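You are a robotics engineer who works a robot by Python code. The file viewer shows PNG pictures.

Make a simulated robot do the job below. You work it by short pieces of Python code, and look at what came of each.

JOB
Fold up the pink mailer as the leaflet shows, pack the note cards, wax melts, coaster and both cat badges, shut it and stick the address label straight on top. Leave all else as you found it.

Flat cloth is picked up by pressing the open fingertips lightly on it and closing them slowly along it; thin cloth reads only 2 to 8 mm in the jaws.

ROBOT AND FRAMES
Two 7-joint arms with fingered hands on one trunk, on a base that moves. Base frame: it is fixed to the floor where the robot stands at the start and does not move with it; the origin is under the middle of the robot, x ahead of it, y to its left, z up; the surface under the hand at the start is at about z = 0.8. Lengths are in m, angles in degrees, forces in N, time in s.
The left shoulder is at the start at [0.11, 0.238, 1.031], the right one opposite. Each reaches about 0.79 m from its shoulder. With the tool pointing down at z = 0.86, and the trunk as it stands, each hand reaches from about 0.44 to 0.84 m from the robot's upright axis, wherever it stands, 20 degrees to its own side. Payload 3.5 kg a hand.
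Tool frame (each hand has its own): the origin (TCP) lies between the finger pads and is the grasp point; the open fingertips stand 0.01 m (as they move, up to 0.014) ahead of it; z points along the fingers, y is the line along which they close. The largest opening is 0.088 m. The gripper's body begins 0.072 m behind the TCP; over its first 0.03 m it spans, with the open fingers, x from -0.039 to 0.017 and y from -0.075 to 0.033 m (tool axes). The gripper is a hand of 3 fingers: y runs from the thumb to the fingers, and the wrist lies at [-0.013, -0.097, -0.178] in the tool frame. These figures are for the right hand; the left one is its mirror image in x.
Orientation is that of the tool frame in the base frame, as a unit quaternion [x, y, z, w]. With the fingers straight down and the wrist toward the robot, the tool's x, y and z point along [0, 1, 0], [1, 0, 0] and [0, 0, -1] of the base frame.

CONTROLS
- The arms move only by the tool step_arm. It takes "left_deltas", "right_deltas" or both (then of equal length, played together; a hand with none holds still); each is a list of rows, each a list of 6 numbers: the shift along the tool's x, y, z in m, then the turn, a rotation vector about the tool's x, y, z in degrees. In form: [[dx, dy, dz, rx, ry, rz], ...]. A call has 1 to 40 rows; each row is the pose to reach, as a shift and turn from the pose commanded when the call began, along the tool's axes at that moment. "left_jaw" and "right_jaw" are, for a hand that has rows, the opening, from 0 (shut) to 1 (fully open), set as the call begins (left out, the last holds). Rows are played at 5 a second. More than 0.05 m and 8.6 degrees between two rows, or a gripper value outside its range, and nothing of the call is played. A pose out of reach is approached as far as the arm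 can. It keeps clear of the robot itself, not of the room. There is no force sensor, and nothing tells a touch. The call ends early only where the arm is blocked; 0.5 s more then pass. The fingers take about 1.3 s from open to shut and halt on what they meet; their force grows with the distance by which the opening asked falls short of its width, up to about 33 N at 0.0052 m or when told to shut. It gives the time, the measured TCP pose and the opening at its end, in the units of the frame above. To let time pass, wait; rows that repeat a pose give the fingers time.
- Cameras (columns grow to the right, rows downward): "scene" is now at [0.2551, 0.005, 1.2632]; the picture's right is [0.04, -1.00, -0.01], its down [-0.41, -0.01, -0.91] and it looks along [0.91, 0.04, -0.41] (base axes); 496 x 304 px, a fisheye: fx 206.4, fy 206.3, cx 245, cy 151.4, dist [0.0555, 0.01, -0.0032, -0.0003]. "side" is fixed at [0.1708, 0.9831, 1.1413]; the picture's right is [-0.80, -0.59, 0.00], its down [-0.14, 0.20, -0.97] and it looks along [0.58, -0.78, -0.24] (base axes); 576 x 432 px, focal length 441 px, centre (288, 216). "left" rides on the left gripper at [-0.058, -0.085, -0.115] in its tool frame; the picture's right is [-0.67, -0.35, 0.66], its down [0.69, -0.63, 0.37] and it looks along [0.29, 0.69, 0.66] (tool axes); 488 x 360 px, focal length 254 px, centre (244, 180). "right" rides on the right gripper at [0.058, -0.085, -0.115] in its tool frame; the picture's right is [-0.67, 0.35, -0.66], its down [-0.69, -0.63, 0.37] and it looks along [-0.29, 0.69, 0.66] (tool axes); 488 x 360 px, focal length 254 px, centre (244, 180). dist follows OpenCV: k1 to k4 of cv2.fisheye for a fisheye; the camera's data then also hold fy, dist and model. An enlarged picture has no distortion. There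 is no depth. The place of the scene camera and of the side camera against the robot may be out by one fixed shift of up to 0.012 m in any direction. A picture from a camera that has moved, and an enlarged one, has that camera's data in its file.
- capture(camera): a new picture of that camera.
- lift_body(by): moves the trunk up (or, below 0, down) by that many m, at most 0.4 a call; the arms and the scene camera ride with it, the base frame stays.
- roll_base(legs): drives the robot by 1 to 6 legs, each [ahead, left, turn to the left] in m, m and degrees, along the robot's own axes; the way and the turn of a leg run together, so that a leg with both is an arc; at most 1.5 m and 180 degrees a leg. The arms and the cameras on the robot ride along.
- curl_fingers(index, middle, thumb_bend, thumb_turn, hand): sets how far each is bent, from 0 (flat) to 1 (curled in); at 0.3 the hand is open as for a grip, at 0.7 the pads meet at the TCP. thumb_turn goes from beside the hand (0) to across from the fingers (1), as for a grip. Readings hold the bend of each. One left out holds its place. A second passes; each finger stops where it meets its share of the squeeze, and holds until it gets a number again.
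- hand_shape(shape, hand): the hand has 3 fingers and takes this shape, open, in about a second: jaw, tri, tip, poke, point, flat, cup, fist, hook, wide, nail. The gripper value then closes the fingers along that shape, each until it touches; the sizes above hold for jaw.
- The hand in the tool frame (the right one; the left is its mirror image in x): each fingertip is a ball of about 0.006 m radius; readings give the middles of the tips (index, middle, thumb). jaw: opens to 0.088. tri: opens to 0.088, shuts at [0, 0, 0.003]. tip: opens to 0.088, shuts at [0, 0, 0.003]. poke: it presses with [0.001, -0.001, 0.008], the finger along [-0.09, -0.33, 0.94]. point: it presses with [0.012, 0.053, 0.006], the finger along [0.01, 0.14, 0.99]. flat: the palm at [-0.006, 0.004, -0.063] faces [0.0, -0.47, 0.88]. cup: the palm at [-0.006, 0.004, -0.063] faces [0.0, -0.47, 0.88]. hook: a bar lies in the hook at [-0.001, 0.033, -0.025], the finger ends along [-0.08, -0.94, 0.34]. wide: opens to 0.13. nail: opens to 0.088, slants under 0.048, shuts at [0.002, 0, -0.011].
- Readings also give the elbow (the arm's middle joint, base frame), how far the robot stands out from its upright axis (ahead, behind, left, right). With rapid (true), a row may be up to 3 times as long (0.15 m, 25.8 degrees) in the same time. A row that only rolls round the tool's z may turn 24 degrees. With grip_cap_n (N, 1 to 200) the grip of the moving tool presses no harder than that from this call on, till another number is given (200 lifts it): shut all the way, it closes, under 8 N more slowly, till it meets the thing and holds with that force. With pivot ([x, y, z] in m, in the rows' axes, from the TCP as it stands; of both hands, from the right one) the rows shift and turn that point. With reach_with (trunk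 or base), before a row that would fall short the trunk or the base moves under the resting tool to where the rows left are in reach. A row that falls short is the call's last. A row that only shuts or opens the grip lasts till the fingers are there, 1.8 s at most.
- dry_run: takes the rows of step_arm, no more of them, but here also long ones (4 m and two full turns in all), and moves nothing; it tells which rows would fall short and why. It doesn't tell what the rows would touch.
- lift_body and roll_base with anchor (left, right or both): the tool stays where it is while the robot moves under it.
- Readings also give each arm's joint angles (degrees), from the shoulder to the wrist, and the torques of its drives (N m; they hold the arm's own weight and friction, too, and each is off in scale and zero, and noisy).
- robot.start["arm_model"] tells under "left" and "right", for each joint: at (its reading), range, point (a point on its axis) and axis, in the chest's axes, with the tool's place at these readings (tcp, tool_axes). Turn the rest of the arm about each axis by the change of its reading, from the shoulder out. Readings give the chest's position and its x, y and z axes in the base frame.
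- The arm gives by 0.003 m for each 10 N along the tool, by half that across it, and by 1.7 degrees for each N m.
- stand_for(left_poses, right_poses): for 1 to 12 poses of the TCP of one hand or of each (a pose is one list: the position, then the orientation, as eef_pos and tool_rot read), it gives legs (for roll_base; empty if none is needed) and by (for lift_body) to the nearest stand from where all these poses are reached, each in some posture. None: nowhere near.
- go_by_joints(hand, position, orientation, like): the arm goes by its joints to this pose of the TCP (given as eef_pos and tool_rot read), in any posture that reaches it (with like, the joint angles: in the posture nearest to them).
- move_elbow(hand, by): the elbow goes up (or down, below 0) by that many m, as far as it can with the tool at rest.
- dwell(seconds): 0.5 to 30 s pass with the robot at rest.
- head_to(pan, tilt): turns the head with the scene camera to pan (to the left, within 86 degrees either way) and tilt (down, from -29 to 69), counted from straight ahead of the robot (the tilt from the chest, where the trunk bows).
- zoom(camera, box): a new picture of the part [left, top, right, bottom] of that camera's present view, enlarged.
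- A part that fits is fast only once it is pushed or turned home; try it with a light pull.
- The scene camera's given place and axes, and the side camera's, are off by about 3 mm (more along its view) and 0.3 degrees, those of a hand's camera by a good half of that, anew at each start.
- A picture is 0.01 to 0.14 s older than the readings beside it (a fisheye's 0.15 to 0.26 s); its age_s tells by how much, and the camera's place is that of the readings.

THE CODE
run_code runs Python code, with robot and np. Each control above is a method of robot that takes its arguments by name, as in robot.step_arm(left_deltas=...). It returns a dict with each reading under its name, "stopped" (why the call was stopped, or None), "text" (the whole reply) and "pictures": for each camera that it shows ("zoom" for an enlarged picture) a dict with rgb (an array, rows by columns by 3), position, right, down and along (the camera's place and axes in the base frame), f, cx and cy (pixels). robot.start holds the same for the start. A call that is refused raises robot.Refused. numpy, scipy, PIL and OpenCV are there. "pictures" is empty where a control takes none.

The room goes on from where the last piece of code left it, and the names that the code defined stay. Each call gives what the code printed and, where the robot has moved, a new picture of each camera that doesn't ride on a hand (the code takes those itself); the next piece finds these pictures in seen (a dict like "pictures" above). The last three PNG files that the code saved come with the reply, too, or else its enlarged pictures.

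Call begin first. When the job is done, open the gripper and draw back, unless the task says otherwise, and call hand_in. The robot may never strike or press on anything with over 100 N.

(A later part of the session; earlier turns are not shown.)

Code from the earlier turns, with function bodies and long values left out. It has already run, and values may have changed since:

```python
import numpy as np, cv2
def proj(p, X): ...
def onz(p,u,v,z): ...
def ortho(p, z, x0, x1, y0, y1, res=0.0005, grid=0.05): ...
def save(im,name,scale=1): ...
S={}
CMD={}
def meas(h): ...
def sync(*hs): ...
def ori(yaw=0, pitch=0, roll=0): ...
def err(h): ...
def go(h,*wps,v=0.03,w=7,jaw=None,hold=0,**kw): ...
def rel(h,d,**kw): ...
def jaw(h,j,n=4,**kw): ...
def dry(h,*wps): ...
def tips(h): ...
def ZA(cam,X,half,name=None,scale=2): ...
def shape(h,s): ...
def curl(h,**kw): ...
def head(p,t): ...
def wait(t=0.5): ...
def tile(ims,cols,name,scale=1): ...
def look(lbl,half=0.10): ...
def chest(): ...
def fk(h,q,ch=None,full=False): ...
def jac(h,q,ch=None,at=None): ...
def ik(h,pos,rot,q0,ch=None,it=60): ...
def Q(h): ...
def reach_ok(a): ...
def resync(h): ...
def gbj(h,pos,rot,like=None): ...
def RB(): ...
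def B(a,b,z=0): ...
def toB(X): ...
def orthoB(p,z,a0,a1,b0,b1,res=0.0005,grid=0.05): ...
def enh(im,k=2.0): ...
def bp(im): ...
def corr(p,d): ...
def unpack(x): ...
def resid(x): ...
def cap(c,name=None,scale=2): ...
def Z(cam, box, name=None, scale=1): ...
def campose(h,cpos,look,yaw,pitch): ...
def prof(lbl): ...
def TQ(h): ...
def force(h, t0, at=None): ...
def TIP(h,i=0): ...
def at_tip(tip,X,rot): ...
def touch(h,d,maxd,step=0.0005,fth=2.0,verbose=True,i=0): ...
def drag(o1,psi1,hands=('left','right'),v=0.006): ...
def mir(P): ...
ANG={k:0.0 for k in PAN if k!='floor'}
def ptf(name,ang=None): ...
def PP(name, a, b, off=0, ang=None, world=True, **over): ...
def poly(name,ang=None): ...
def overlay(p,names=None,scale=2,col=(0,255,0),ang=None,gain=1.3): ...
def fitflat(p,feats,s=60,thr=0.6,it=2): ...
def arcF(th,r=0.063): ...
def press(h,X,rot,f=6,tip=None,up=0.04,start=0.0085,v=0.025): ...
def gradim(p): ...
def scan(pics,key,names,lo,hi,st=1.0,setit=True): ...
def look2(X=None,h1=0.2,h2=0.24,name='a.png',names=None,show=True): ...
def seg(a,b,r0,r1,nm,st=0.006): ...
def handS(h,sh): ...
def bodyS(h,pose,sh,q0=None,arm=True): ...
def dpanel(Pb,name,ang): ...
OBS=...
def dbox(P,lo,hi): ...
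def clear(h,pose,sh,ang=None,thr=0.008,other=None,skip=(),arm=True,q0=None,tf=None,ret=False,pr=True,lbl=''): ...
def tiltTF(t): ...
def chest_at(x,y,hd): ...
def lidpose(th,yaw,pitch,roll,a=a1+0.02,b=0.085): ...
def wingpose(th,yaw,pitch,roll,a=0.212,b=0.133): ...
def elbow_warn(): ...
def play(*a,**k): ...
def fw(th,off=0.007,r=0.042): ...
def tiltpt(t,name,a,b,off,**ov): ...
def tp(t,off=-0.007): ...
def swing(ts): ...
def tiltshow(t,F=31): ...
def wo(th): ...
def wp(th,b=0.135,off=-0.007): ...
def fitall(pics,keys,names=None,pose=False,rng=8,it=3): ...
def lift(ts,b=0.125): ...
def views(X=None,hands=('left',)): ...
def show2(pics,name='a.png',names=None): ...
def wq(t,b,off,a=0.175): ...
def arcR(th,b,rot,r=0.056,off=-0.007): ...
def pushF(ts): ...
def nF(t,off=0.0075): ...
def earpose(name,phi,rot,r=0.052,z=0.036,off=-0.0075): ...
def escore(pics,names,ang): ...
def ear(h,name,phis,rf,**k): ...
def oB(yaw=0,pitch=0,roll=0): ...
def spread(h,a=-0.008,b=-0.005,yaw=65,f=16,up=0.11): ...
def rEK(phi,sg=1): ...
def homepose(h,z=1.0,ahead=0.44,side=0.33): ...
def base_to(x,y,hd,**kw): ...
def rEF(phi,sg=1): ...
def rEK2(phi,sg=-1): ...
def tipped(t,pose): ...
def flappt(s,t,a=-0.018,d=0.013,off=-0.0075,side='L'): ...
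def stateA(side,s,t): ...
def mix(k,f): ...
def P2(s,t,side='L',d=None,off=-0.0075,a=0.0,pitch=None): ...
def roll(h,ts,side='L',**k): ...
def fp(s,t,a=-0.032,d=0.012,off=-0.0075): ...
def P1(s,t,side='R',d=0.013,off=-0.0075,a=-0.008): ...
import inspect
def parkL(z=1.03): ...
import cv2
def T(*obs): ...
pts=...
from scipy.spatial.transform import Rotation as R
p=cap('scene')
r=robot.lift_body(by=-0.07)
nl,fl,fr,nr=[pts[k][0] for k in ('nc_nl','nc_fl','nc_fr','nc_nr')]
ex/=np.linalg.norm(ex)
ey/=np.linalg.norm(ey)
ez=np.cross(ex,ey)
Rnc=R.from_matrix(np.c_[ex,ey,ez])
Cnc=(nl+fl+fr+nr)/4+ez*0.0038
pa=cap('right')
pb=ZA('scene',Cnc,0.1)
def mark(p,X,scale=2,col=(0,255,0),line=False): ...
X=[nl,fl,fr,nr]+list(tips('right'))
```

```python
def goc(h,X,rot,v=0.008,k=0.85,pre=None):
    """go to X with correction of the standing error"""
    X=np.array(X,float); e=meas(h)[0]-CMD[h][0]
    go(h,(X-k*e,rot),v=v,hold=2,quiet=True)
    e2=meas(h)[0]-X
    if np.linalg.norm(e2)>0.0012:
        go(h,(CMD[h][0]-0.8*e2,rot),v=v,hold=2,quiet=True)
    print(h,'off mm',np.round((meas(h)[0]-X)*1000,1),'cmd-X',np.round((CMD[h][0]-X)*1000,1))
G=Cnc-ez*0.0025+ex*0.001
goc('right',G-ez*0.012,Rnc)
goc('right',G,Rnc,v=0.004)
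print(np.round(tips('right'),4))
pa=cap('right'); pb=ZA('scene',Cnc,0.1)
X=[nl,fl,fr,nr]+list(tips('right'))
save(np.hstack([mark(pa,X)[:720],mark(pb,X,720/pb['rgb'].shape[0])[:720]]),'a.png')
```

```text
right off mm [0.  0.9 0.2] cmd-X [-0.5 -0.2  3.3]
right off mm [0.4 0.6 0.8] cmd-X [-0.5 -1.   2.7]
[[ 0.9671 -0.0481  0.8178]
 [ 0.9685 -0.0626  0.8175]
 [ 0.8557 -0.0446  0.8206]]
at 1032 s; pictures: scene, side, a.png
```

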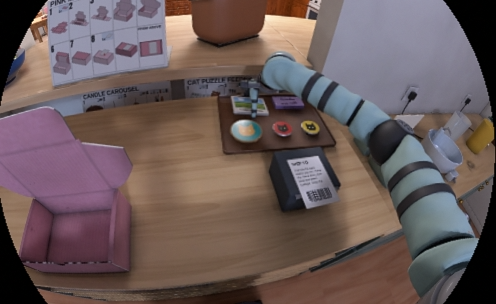

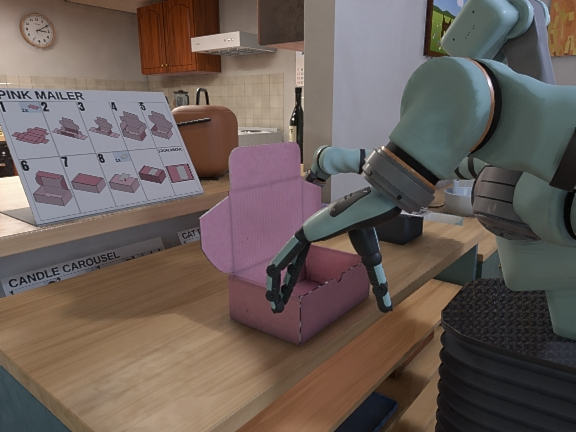

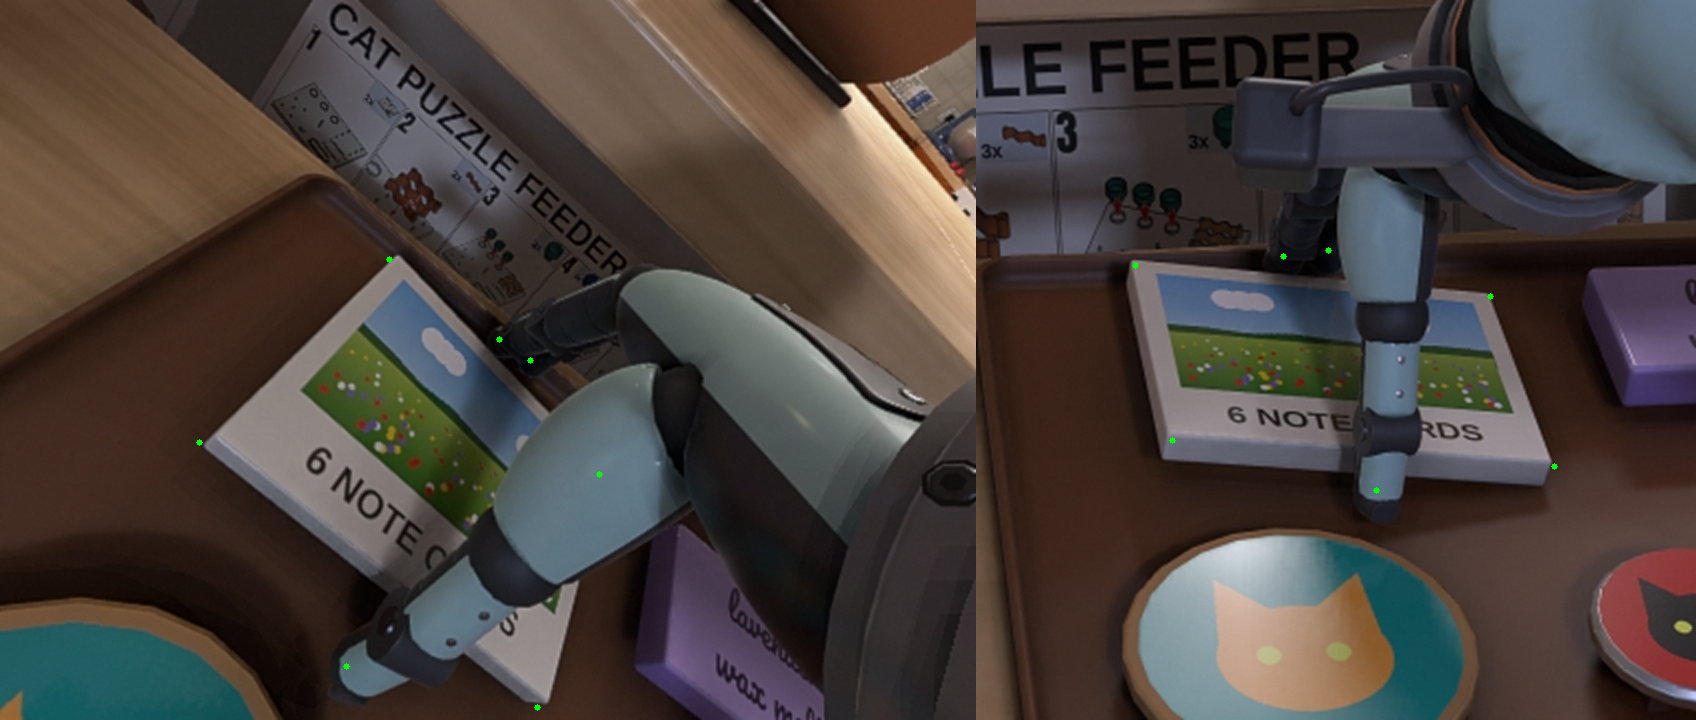

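```python
rel('right',[0.001,0,-0.0015])
jaw('right',0.66,n=4,quiet=True)
jaw('right',0.3,n=8,grip_cap_n=8); print(np.round(tips('right'),4))
go('right',(CMD['right'][0]+[0,0,0.03],Rnc),v=0.005,hold=2)
pa=cap('right'); pb=ZA('scene',Cnc+[0,0,0.02],0.1)
X=list(tips('right'))
save(np.hstack([mark(pa,X)[:720],mark(pb,X,720/pb['rgb'].shape[0])[:720]]),'a.png')
```

```text
right [ 0.9137 -0.0511  0.8155] err mm [-0.  -0.2 -2.9] deg 0.1 open 0.0942
right [ 0.9136 -0.0513  0.8155] err mm [-0.1 -0.4 -2.9] deg 0.2 open 0.0754
[[ 0.9585 -0.0486  0.8123]
 [ 0.9566 -0.0631  0.8112]
 [ 0.87   -0.0467  0.8136]]
right [ 0.914  -0.0501  0.8454] err mm [ 0.3  0.8 -3. ] deg 0.3 open 0.0753
at 1042 s; pictures: scene, side, a.png
```

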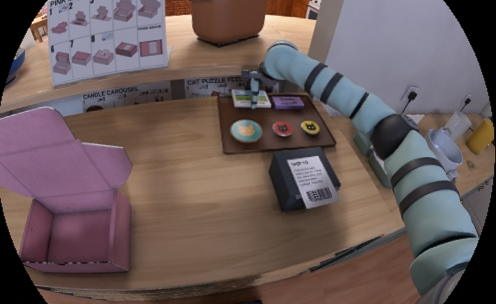

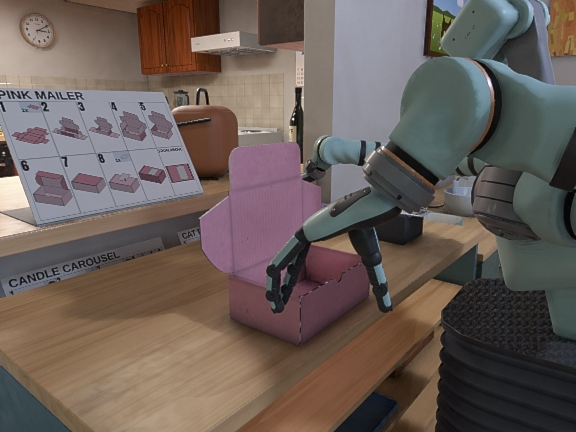

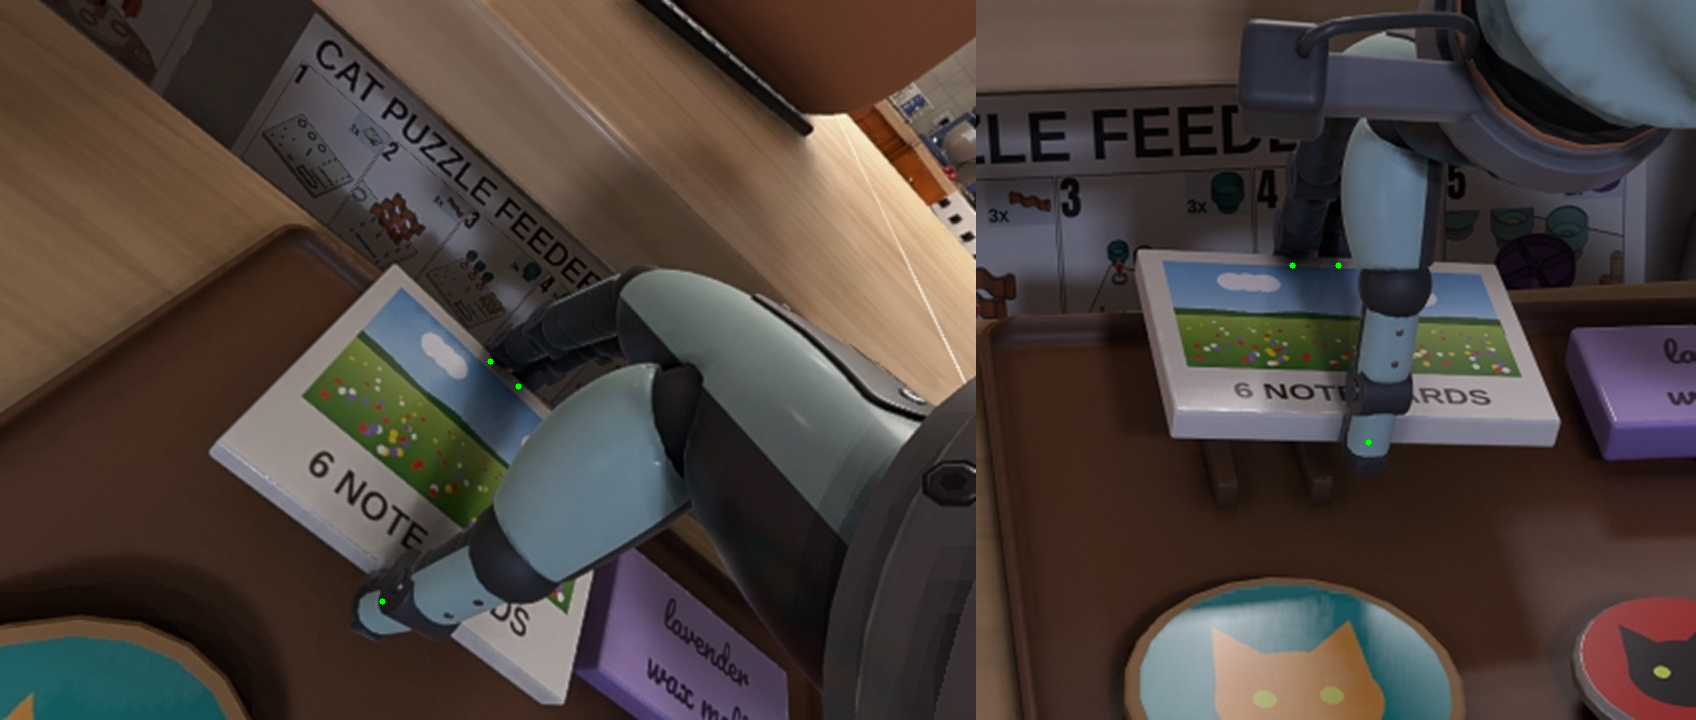

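```python
def carry_home():
    bx,by,hd=S['robot x, y, heading']; X=CMD['right'][0]
    go('right',(np.array([X[0]-0.02,X[1],0.91]),CMD['right'][1]),(np.array([X[0]-0.10,X[1],0.95]),ori(10,0)),(np.array([bx+0.5,by-0.17,0.96]),ori(45,0)),v=0.025,w=6,quiet=True)
    print(S['right_opening'],S['right_elbow'])
carry_home()
base_to(0.02,0.35,0); head(0,42)
pics=views(hands=('right',))
fitall(pics,['F','K'],names=['F','K','SR','SL','lid','wL','wR','tuck'],pose=True,rng=2)
show2(pics)
print(S['right_opening'],S['right_elbow'])
rp=oB(90,0)
dry('right',(B(-0.005,0.0,0.13),rp),(B(0.004,0.03,0.09),rp),(B(0.004,0.03,0.012),rp));
clear('right',(B(0.004,0.03,0.012),rp),1.0,thr=0.015)
clear('right',(B(0.004,-0.05,0.014),rp),0.65,thr=0.015)
```

```text
0.0762 [0.4555, -0.3351, 1.0646]
None [0.0288, 0.3551, -0.0]
{'F': 90.7, 'K': 87.4} [0.5702 0.4012 0.8   ] -0.96 score 0.413
0.0758 [0.3142, -0.1321, 1.0697]
every row is in reach
right fingertips at the last pose, as now bent (base frame): [[0.569, 0.478, 0.811], [0.582, 0.477, 0.81], [0.572, 0.389, 0.812]]
 right  {'floor': ('mtip', 0), 'lid': ('wrist', 13), 'eFL': ('itip', 14), 'eKL': ('m2', 13), 'IL': ('m2', 9), 'table': ('mtip', 3)}
 right  {'floor': ('mtip', 2), 'eFR': ('t1', 4), 'eKR': ('t2', 4), 'wR': ('wrist', 10), 'SR': ('t2', 14), 'pR': ('t1', 10), 'IR': ('t2', 7), 'table': ('mtip', 5)}
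at 1048 s; pictures: scene, side, a.png
```

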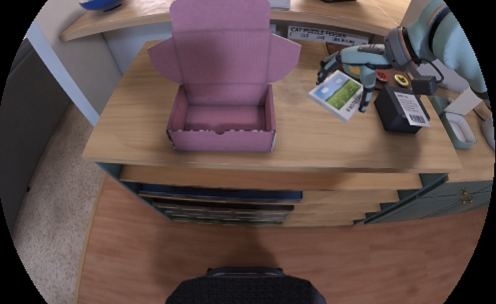

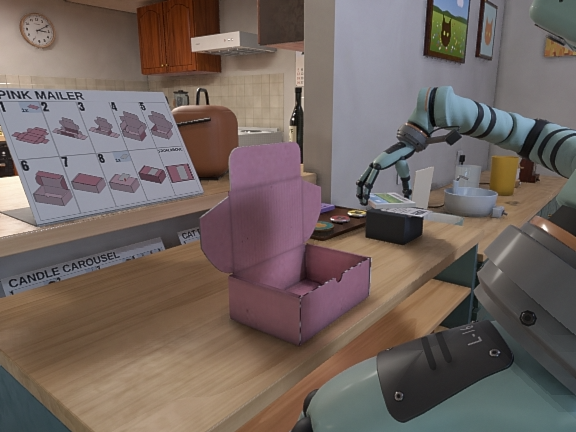

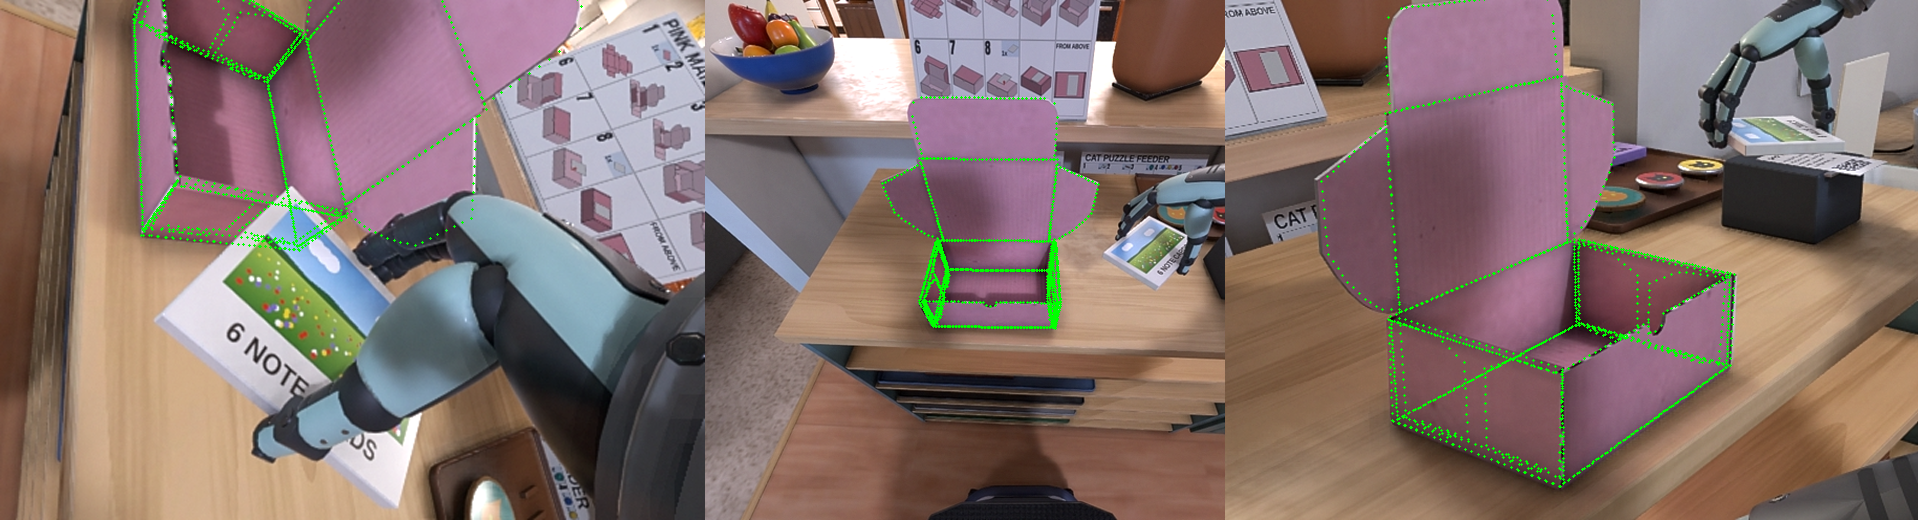

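```python
ANG.update(eFL=90,eKL=90,eFR=90,eKR=90)
go('right',(B(-0.03,-0.13,0.14),oB(75,0)),(B(-0.005,0.0,0.13),rp),(B(0.002,0.028,0.10),rp),v=0.025,w=6,hold=2)
pa=cap('right'); C=meas('right')[0]; pb=ZA('scene',C,0.13); pc=ZA('side',C,0.13)
Rm=meas('right')[1]
X=[C+Rm.apply([sx*0.0547,sy*0.040,z]) for sx in (-1,1) for sy in (-1,1) for z in (-0.003,0.0047)]
save(np.hstack([mark(p,X,560/p['rgb'].shape[0])[:559] for p in (pa,pb)]),'a.png'); save(mark(pc,X,2),'b.png')
```

```text
right [0.57   0.4327 0.902 ] err mm [-2.6  3.6  2. ] deg 0.2 open 0.0744
at 1051 s; pictures: scene, side, a.png, b.png
```

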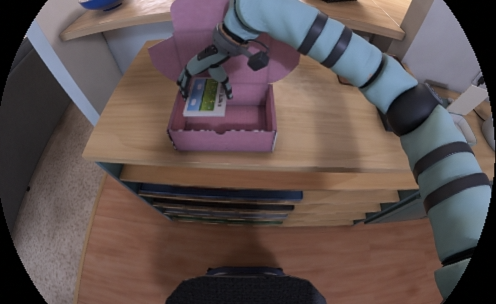

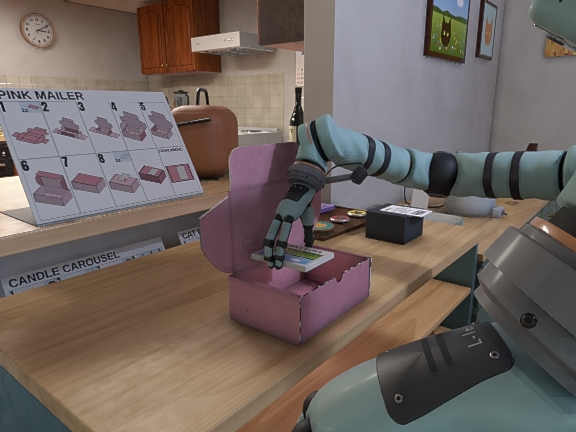

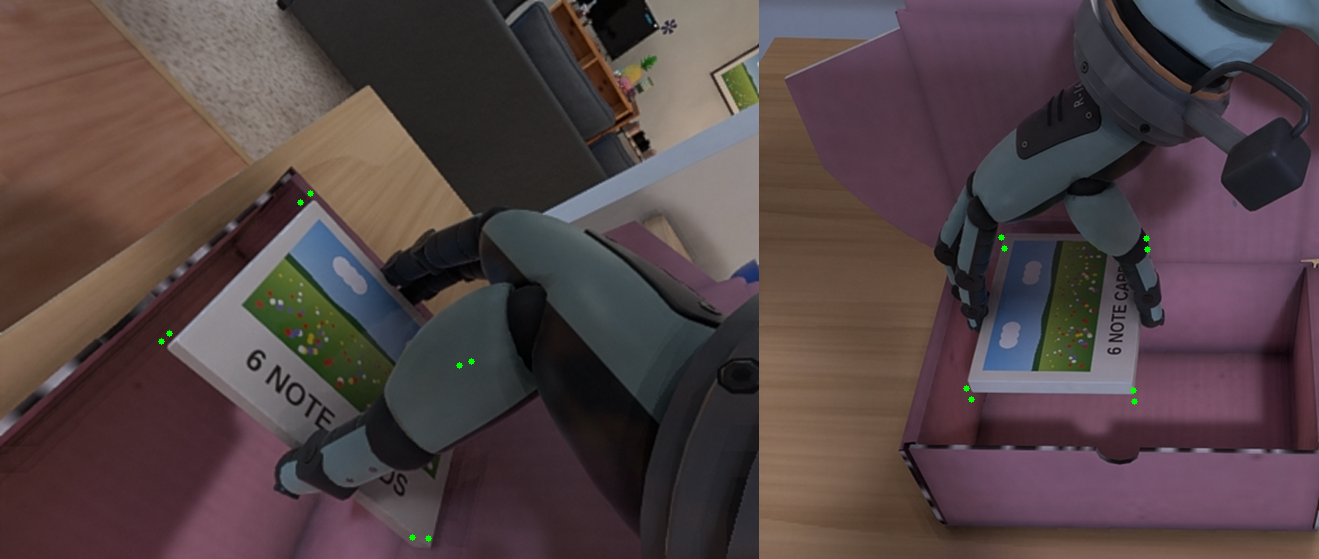

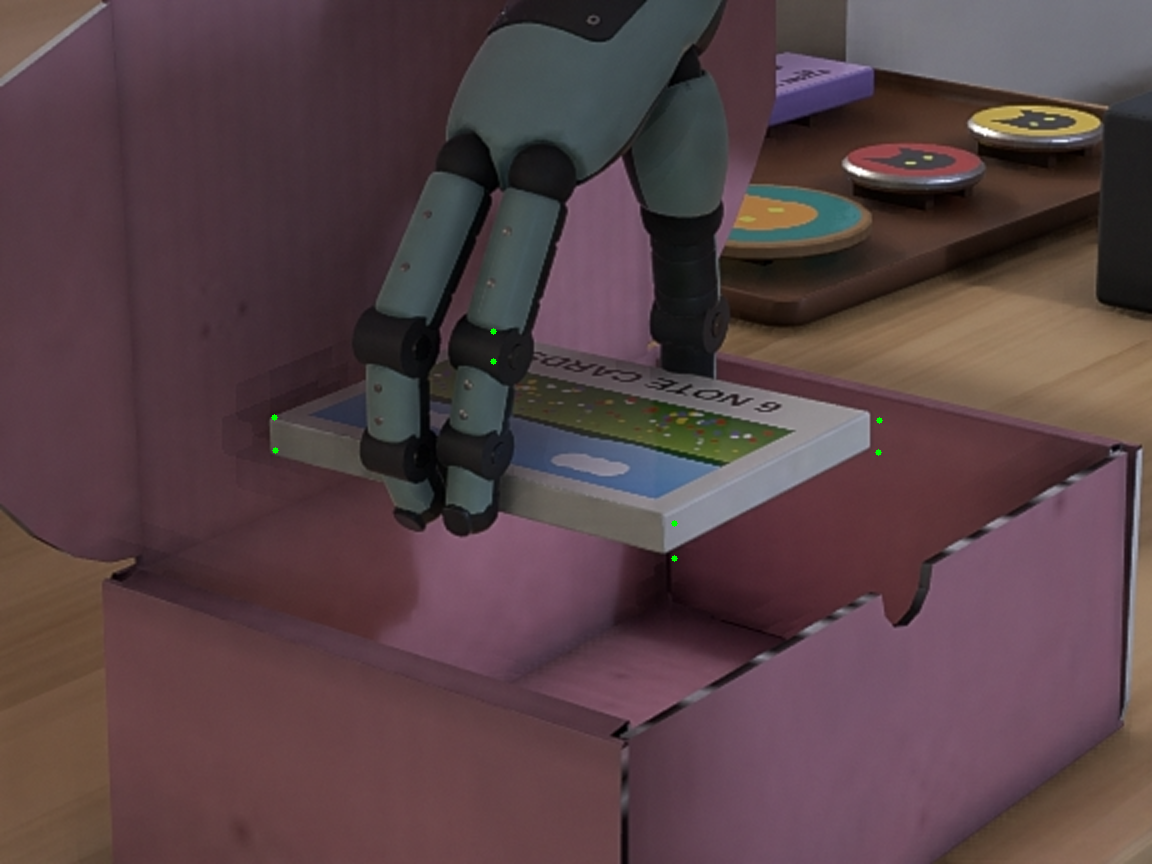

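```python
goc('right',B(0.003,0.028,0.07),rp,v=0.012)
goc('right',B(0.003,0.028,0.019),rp,v=0.012)
ok,Tq=touch('right',[0,0,-1],0.010,step=0.0007,fth=2.0,verbose=False); print(ok,np.round(toB(meas('right')[0])*1000,1))
rel('right',[0,0,0.0006])
jaw('right',0.60,n=4); jaw('right',0.69,n=4)
go('right',(CMD['right'][0]+[0,0,0.02],rp),v=0.005,quiet=True)
go('right',(B(-0.005,0.02,0.11),rp),v=0.02,quiet=True)
go('right',(B(-0.03,-0.13,0.15),oB(75,0)),v=0.03,quiet=True)
pa=cap('right'); pb=ZA('scene',B(0,0,0.03),0.14)
save(np.hstack([mark(p,[],560/p['rgb'].shape[0])[:559] for p in (pa,pb)]),'a.png')
```

```text
right off mm [ 1.  -1.5 -0.5] cmd-X [ 2.3 -3.8 -2.3]
right off mm [ 0.5 -0.9  1.1] cmd-X [ 1.7 -4.  -1. ]
True [ 2.6 27.  13.8]
right [0.5732 0.4281 0.8138] err mm [-2.1  2.9  2.9] deg 0.2 open 0.0763
right [0.5732 0.4278 0.8137] err mm [-2.1  2.6  2.8] deg 0.1 open 0.0793
right [0.5728 0.4278 0.8128] err mm [-2.5  2.6  1.9] deg 0.2 open 0.0885
at 1068 s; pictures: scene, side, a.png
```

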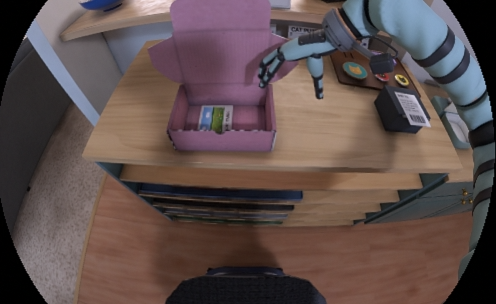

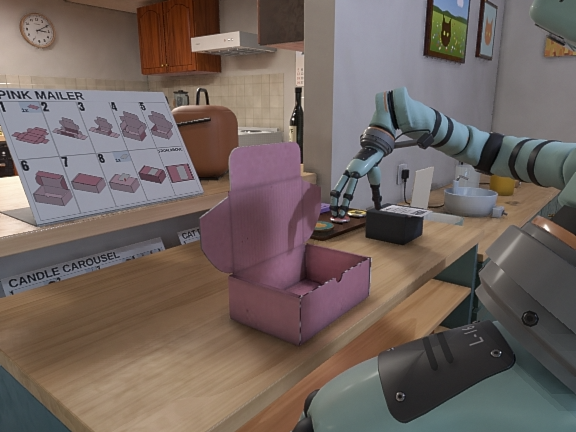

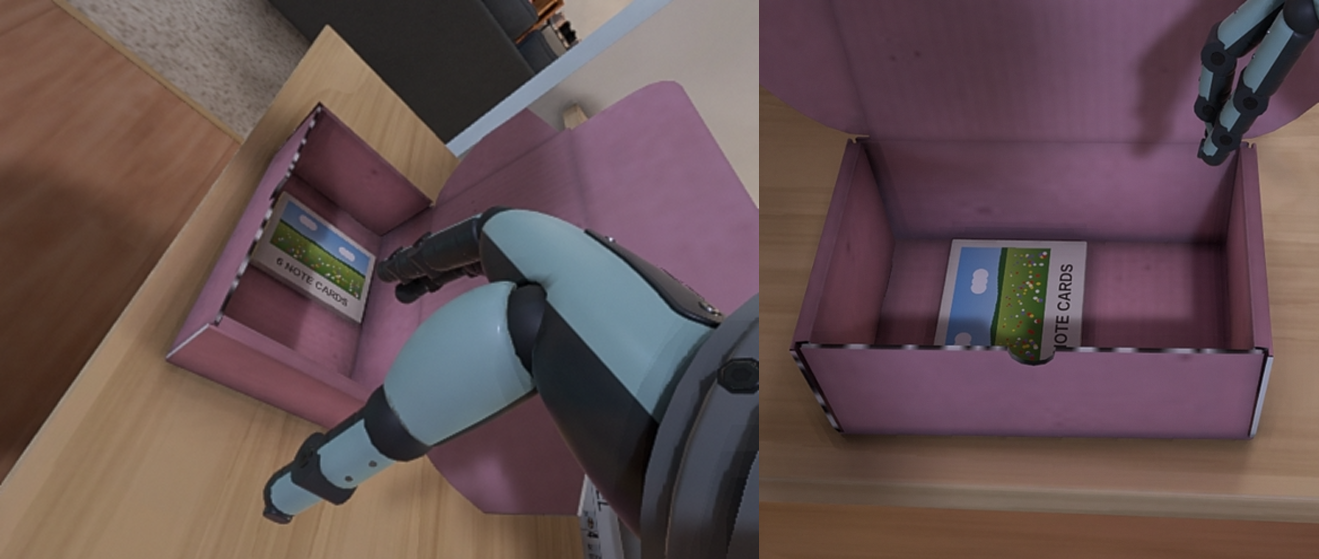

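```python
def to_tray(y):
    bx,by,hd=S['robot x, y, heading']
    go('right',(np.array([bx+0.5,by-0.19,0.97]),ori(30,0)),v=0.035,quiet=True)
    base_to(0.165,y,0)
o=orthoB(pb,0.0105) if False else None
print('cards edges b:',[np.round(toB(onz(pb,u*pb['rgb'].shape[0]/560,v*pb['rgb'].shape[0]/560,0.8105)),4) for u,v in [(952-759,240),(1087-759,241),(1082-759,345)]])
to_tray(0.03); shape('right','jaw'); jaw('right',0.8,n=3,quiet=True)
w=[pts[k][0] for k in ('wx_nl','wx_fl','wx_fr','wx_nr')]; Cw=np.mean(w,0); Cw[2]=0.8175
d=(w[0]+w[1]-w[2]-w[3]); yw=np.degrees(np.arctan2(-d[0],d[1])); print(Cw,yw); Rw=ori(yw,0)
go('right',(Cw+[-0.1,0,0.13],Rw),(Cw+[-0.02,0,0.08],Rw),(Cw+[0,0,0.04],Rw),v=0.025,hold=2)
head(-12,33)
pa=cap('right'); pb=ZA('scene',Cw,0.1)
X=w+list(tips('right'))
save(np.hstack([mark(pa,X)[:720],mark(pb,X,720/pb['rgb'].shape[0])[:720]]),'a.png')
```

```text
cards edges b: [array([0.0594, 0.0653, 0.0105]), array([ 0.0599, -0.0149,  0.0105]), array([-0.0171, -0.0157,  0.0105])]
None [0.1619, 0.0295, 0.2]
[ 0.91027746 -0.18211706  0.8175    ] -7.045613838764796
right [ 0.91   -0.18    0.8575] err mm [-0.3  2.1  0. ] deg 0.4 open 0.0686
at 1079 s; pictures: scene, side, a.png
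```

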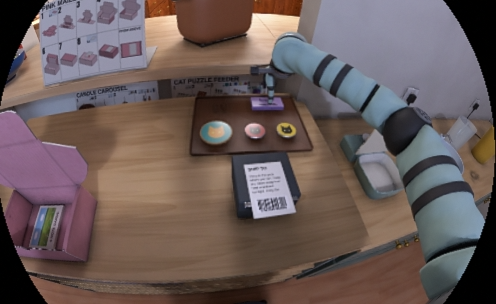

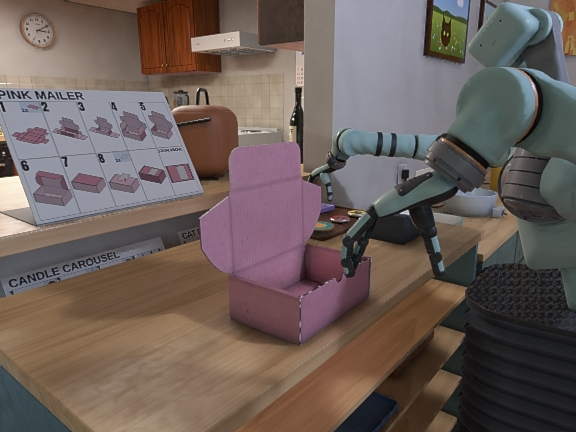

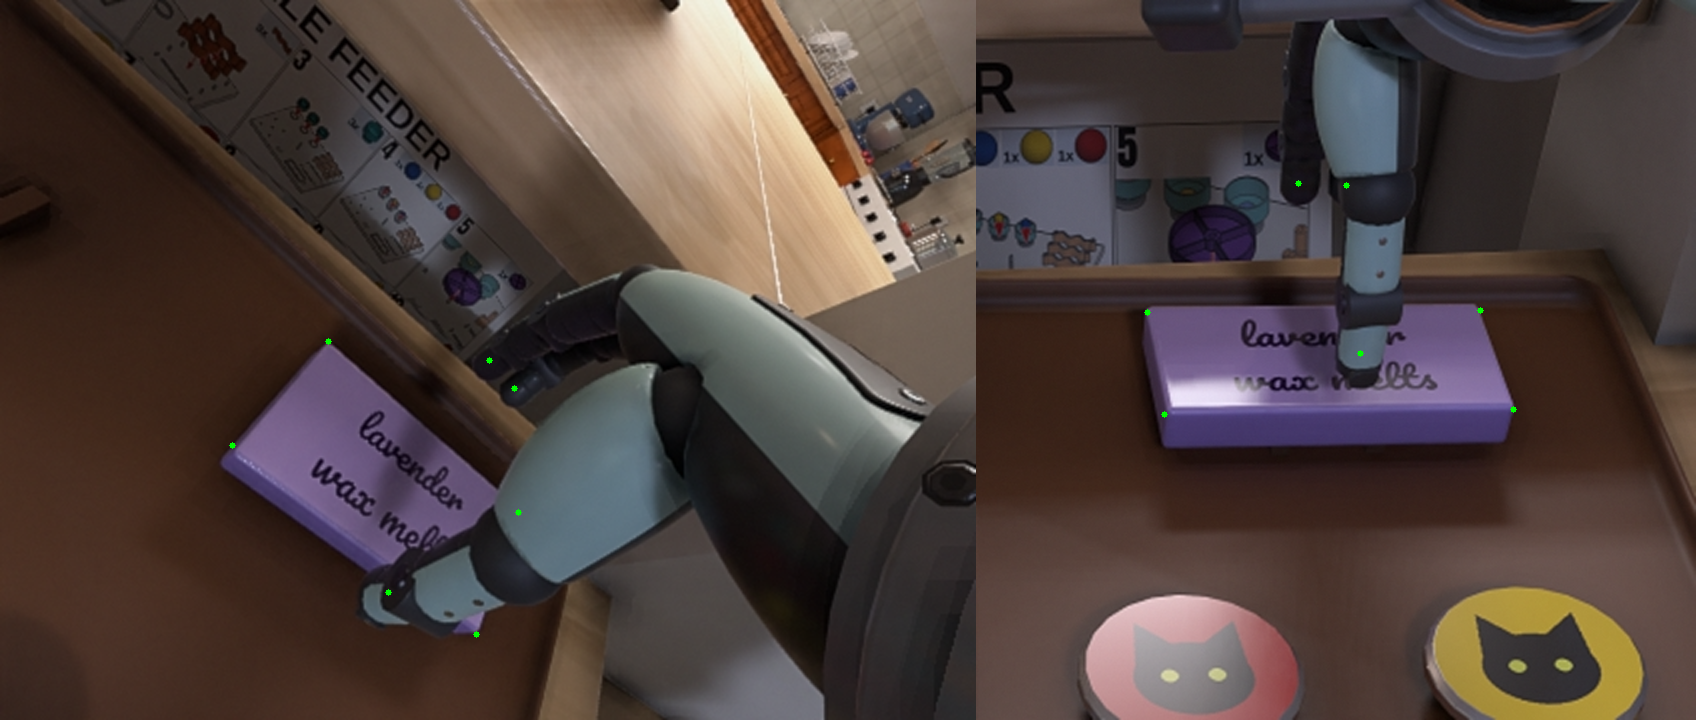

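```python
G=Cw+[0,0.001,0.0028]
goc('right',G+[0,0,0.012],Rw); goc('right',G,Rw,v=0.004)
jaw('right',0.62,n=3,quiet=True); jaw('right',0.2,n=8,grip_cap_n=8); print(np.round(tips('right'),4))
go('right',(CMD['right'][0]+[0,0,0.03],Rw),v=0.006,hold=2)
pa=cap('right'); pb=ZA('scene',Cw+[0,0,0.02],0.1)
X=list(tips('right'))
save(np.hstack([mark(pa,X)[:720],mark(pb,X,720/pb['rgb'].shape[0])[:720]]),'a.png')
```

```text
right off mm [-1.5  0.5  0.5] cmd-X [ 0.7 -2.  -1. ]
right off mm [ 0.2 -0.9 -0.6] cmd-X [ 0.6 -1.2 -1.4]
right [ 0.9105 -0.182   0.8197] err mm [-0.4  0.3  0.8] deg 0.4 open 0.0454
[[ 0.9388 -0.181   0.8174]
 [ 0.939  -0.1942  0.8164]
 [ 0.8824 -0.1783  0.817 ]]
right [ 0.911  -0.1823  0.8494] err mm [ 0.1 -0.   0.5] deg 0.4 open 0.0454
at 1089 s; pictures: scene, side, a.png
```

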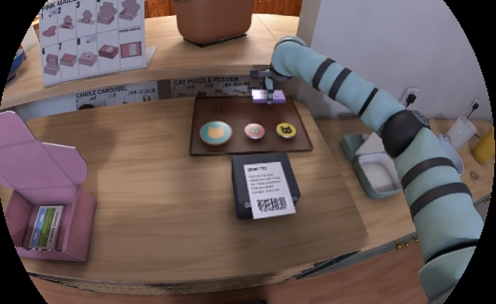

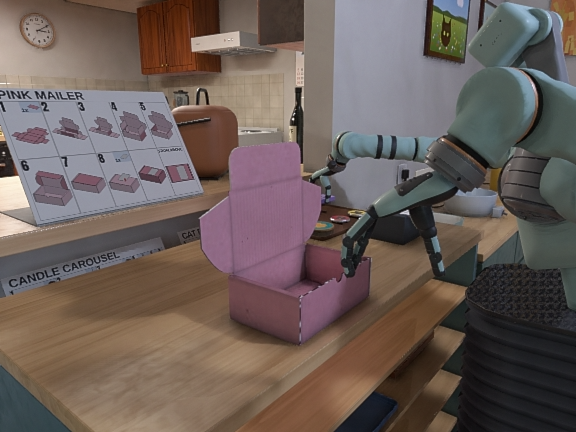

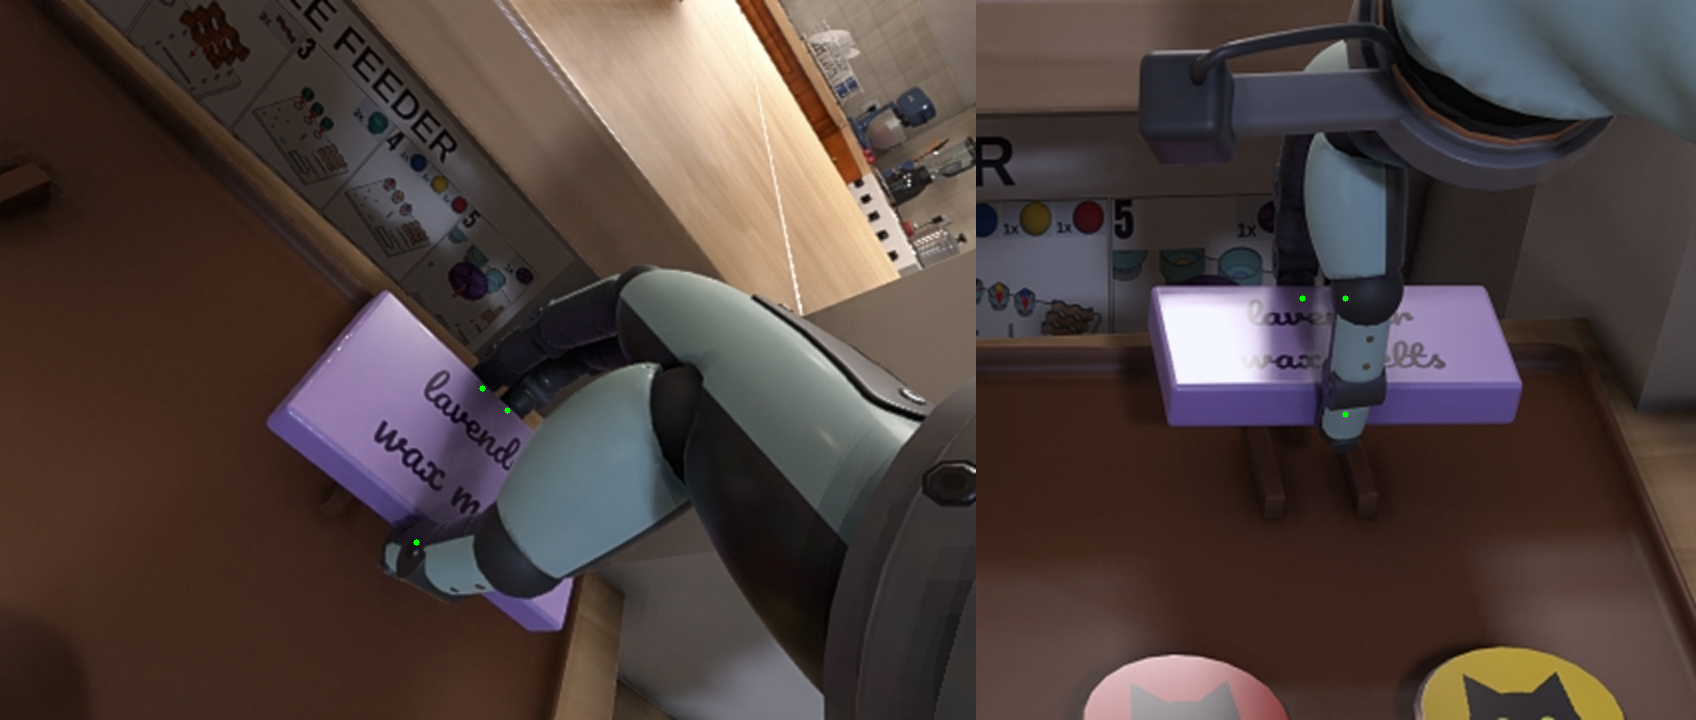

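```python
carry_home()
base_to(0.02,0.35,0); head(0,42)
pics=views(hands=('right',))
fitall(pics,['F','K'],names=['F','K','SR','SL','lid','wL','wR','tuck'],pose=True,rng=2)
rp=oB(90,-3)
for b in (-0.054,): clear('right',(B(0.003,b,0.014),rp),0.62,thr=0.015); clear('right',(B(0.003,b,0.06),rp),0.62,thr=0.015)
go('right',(B(-0.03,-0.13,0.14),oB(75,0)),(B(-0.003,-0.052,0.12),rp),v=0.025,w=6,hold=2)
goc('right',B(0.003,-0.053,0.085),rp,v=0.012)
pa=cap('right'); C=meas('right')[0]; pb=ZA('scene',C,0.13); pc=ZA('side',C,0.13)
Rm=meas('right')[1]
X=[C+Rm.apply([sx*0.0495,sy*0.0243,z]) for sx in (-1,1) for sy in (-1,1) for z in (-0.0045,0.009)]
save(np.hstack([mark(p,X,560/p['rgb'].shape[0])[:559] for p in (pc,pb)]),'a.png')
```

```text
0.045 [0.4515, -0.4514, 1.069]
None [0.0168, 0.3525, -0.0]
{'F': 90.0, 'K': 87.2} [0.5702 0.4012 0.8   ] -0.96 score 0.418
 right  {'floor': ('mtip', 1), 'eFR': ('t2', 9), 'eKR': ('t2', 8), 'wR': ('wrist', 12), 'SR': ('t2', 11), 'pR': ('t1', 9), 'IR': ('t2', 5), 'table': ('mtip', 3)}
 right  {'eFR': ('ttip', 12), 'eKR': ('ttip', 10), 'SR': ('t2', 11), 'pR': ('t2', 5), 'IR': ('t2', 5)}
right [0.5683 0.3492 0.9174] err mm [ 2.  -0.  -2.6] deg 0.2 open 0.045
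right off mm [-0.9 -0.4  0.5] cmd-X [-1.7  0.   2.2]
at 1099 s; pictures: scene, side, a.png
```

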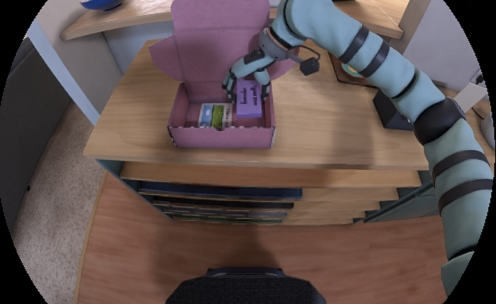

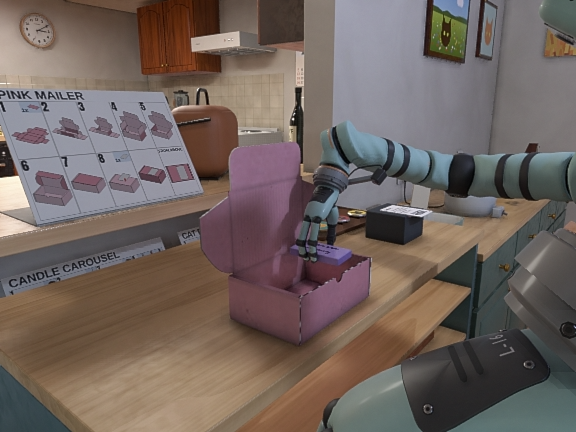

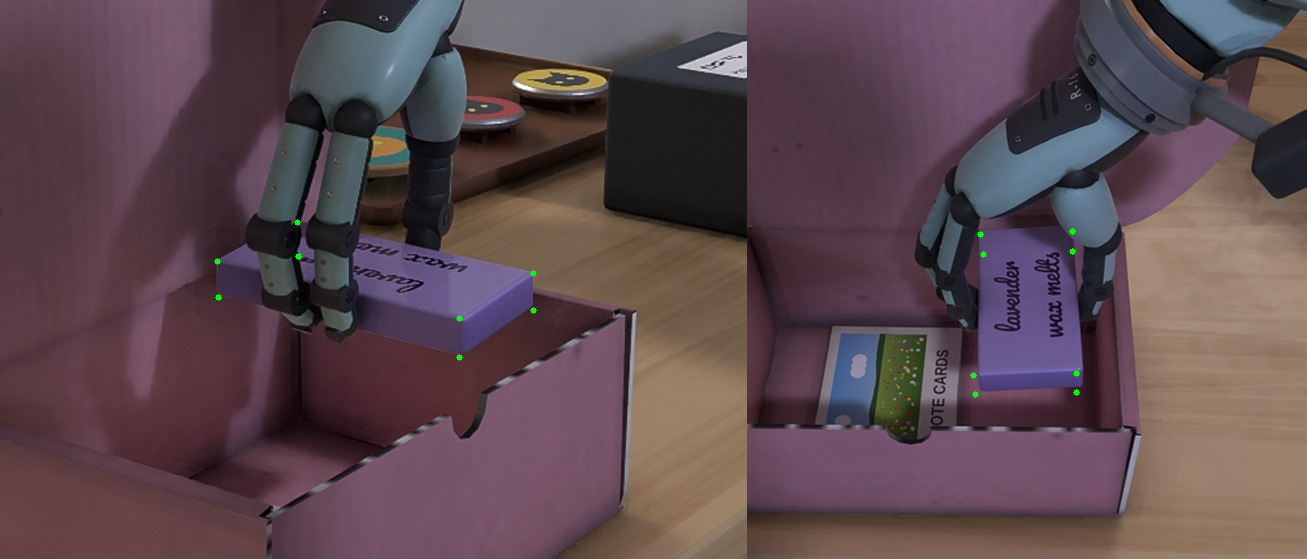

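```python
goc('right',B(0.004,-0.054,0.027),rp,v=0.01)
ok,Tq=touch('right',[0,0,-1],0.018,step=0.0008,fth=2.0,verbose=False); print(ok,np.round(toB(meas('right')[0])*1000,1),[np.round(toB(t)*1000) for t in tips('right')])
pb=ZA('scene',B(0,-0.04,0.03),0.1,'z.png')
```

```text
right off mm [-0.4  0.7  1.1] cmd-X [-0.3  1.4  1.5]
True [  4.7 -53.7  14.3] [array([  0., -26.,   9.]), array([ 14., -25.,  10.]), array([  5., -84.,  13.])]
at 1110 s; pictures: scene, side, z.png
```

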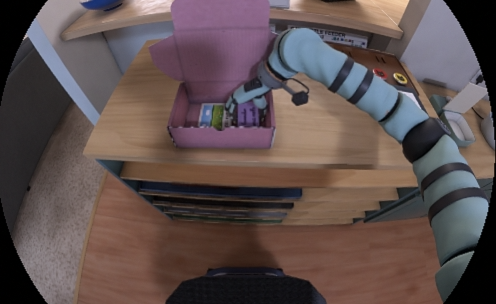

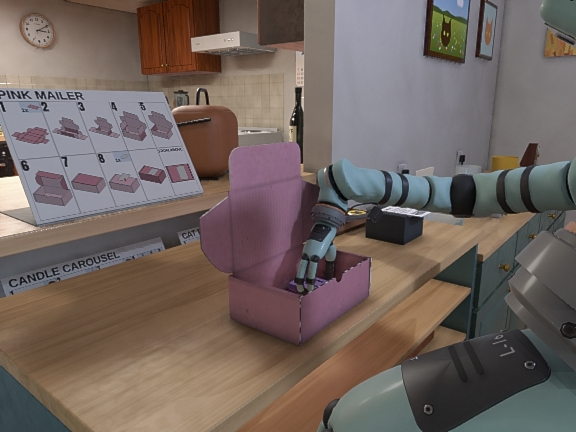

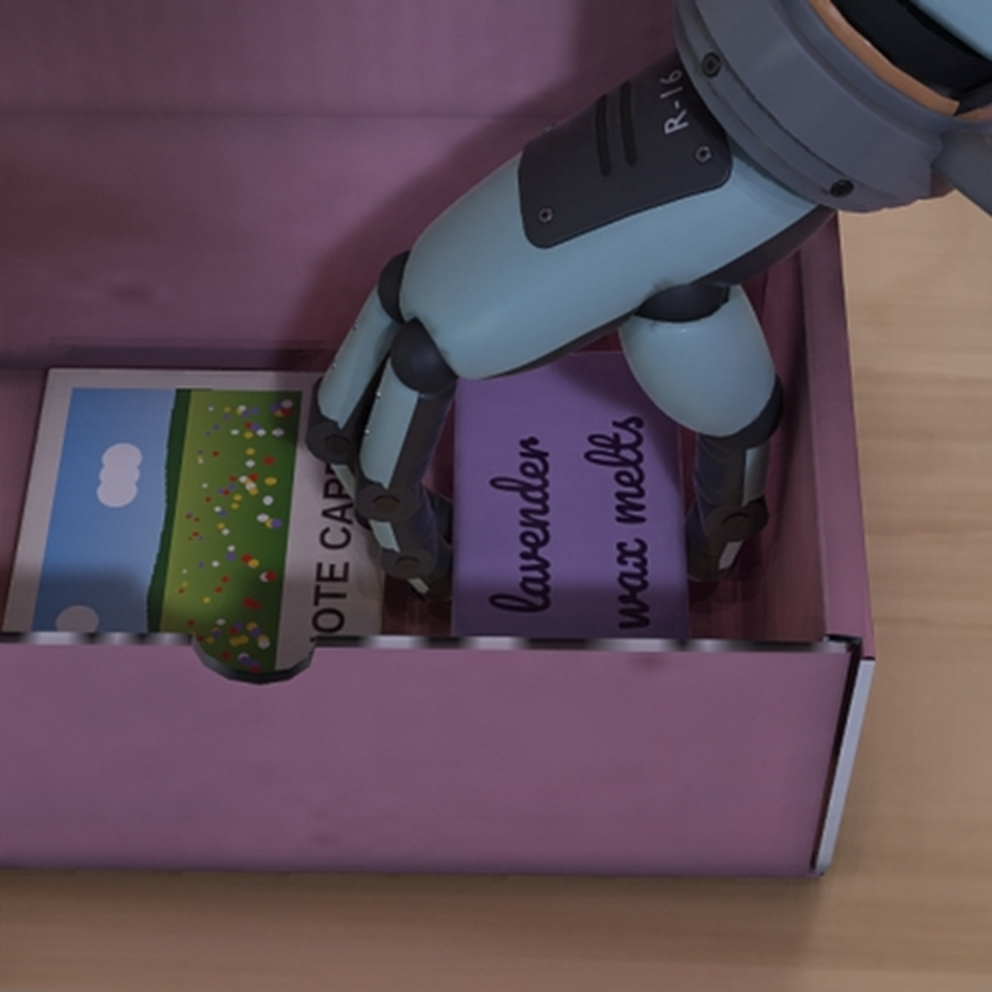

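```python
rel('right',[0,0,0.0007]); jaw('right',0.60,n=5)
go('right',(CMD['right'][0]+[0,0,0.022],rp),v=0.005,quiet=True)
go('right',(B(-0.003,-0.045,0.11),rp),v=0.02,quiet=True)
go('right',(B(-0.03,-0.13,0.15),oB(75,0)),v=0.03,quiet=True)
pa=cap('right'); pb=ZA('scene',B(0,0,0.03),0.14)
save(np.hstack([mark(p,[],560/p['rgb'].shape[0])[:559] for p in (pa,pb)]),'b.png')
to_tray(0.15); shape('right','wide'); jaw('right',0.82,n=3,quiet=True)
Cc=np.array([0.8032,-0.0125,0.814]); Rc=ori(0,0)
go('right',(Cc+[-0.05,0,0.12],Rc),(Cc+[0,0,0.04],Rc),v=0.025,hold=2)
head(-12,38)
pa=cap('right'); pb=ZA('scene',Cc,0.1)
circ=lambda C,r,z: [np.array([C[0]+r*np.cos(t),C[1]+r*np.sin(t),z]) for t in np.linspace(0,2*np.pi,17)]
X=circ(Cc,0.044,0.817)+list(tips('right'))
save(np.hstack([mark(pa,X)[:720],mark(pb,X,720/pb['rgb'].shape[0])[:720]]),'a.png')
```

```text
right [0.5737 0.3473 0.8158] err mm [ 0.8 -1.2  0.2] deg 0.3 open 0.0449
right [0.5734 0.3474 0.8154] err mm [ 0.5 -1.1 -0.2] deg 0.1 open 0.0491
None [0.1643, 0.1552, -0.2]
right [ 0.8015 -0.0105  0.8545] err mm [-1.7  2.   0.5] deg 0.2 open 0.1067
at 1127 s; pictures: scene, side, b.png, a.png
```

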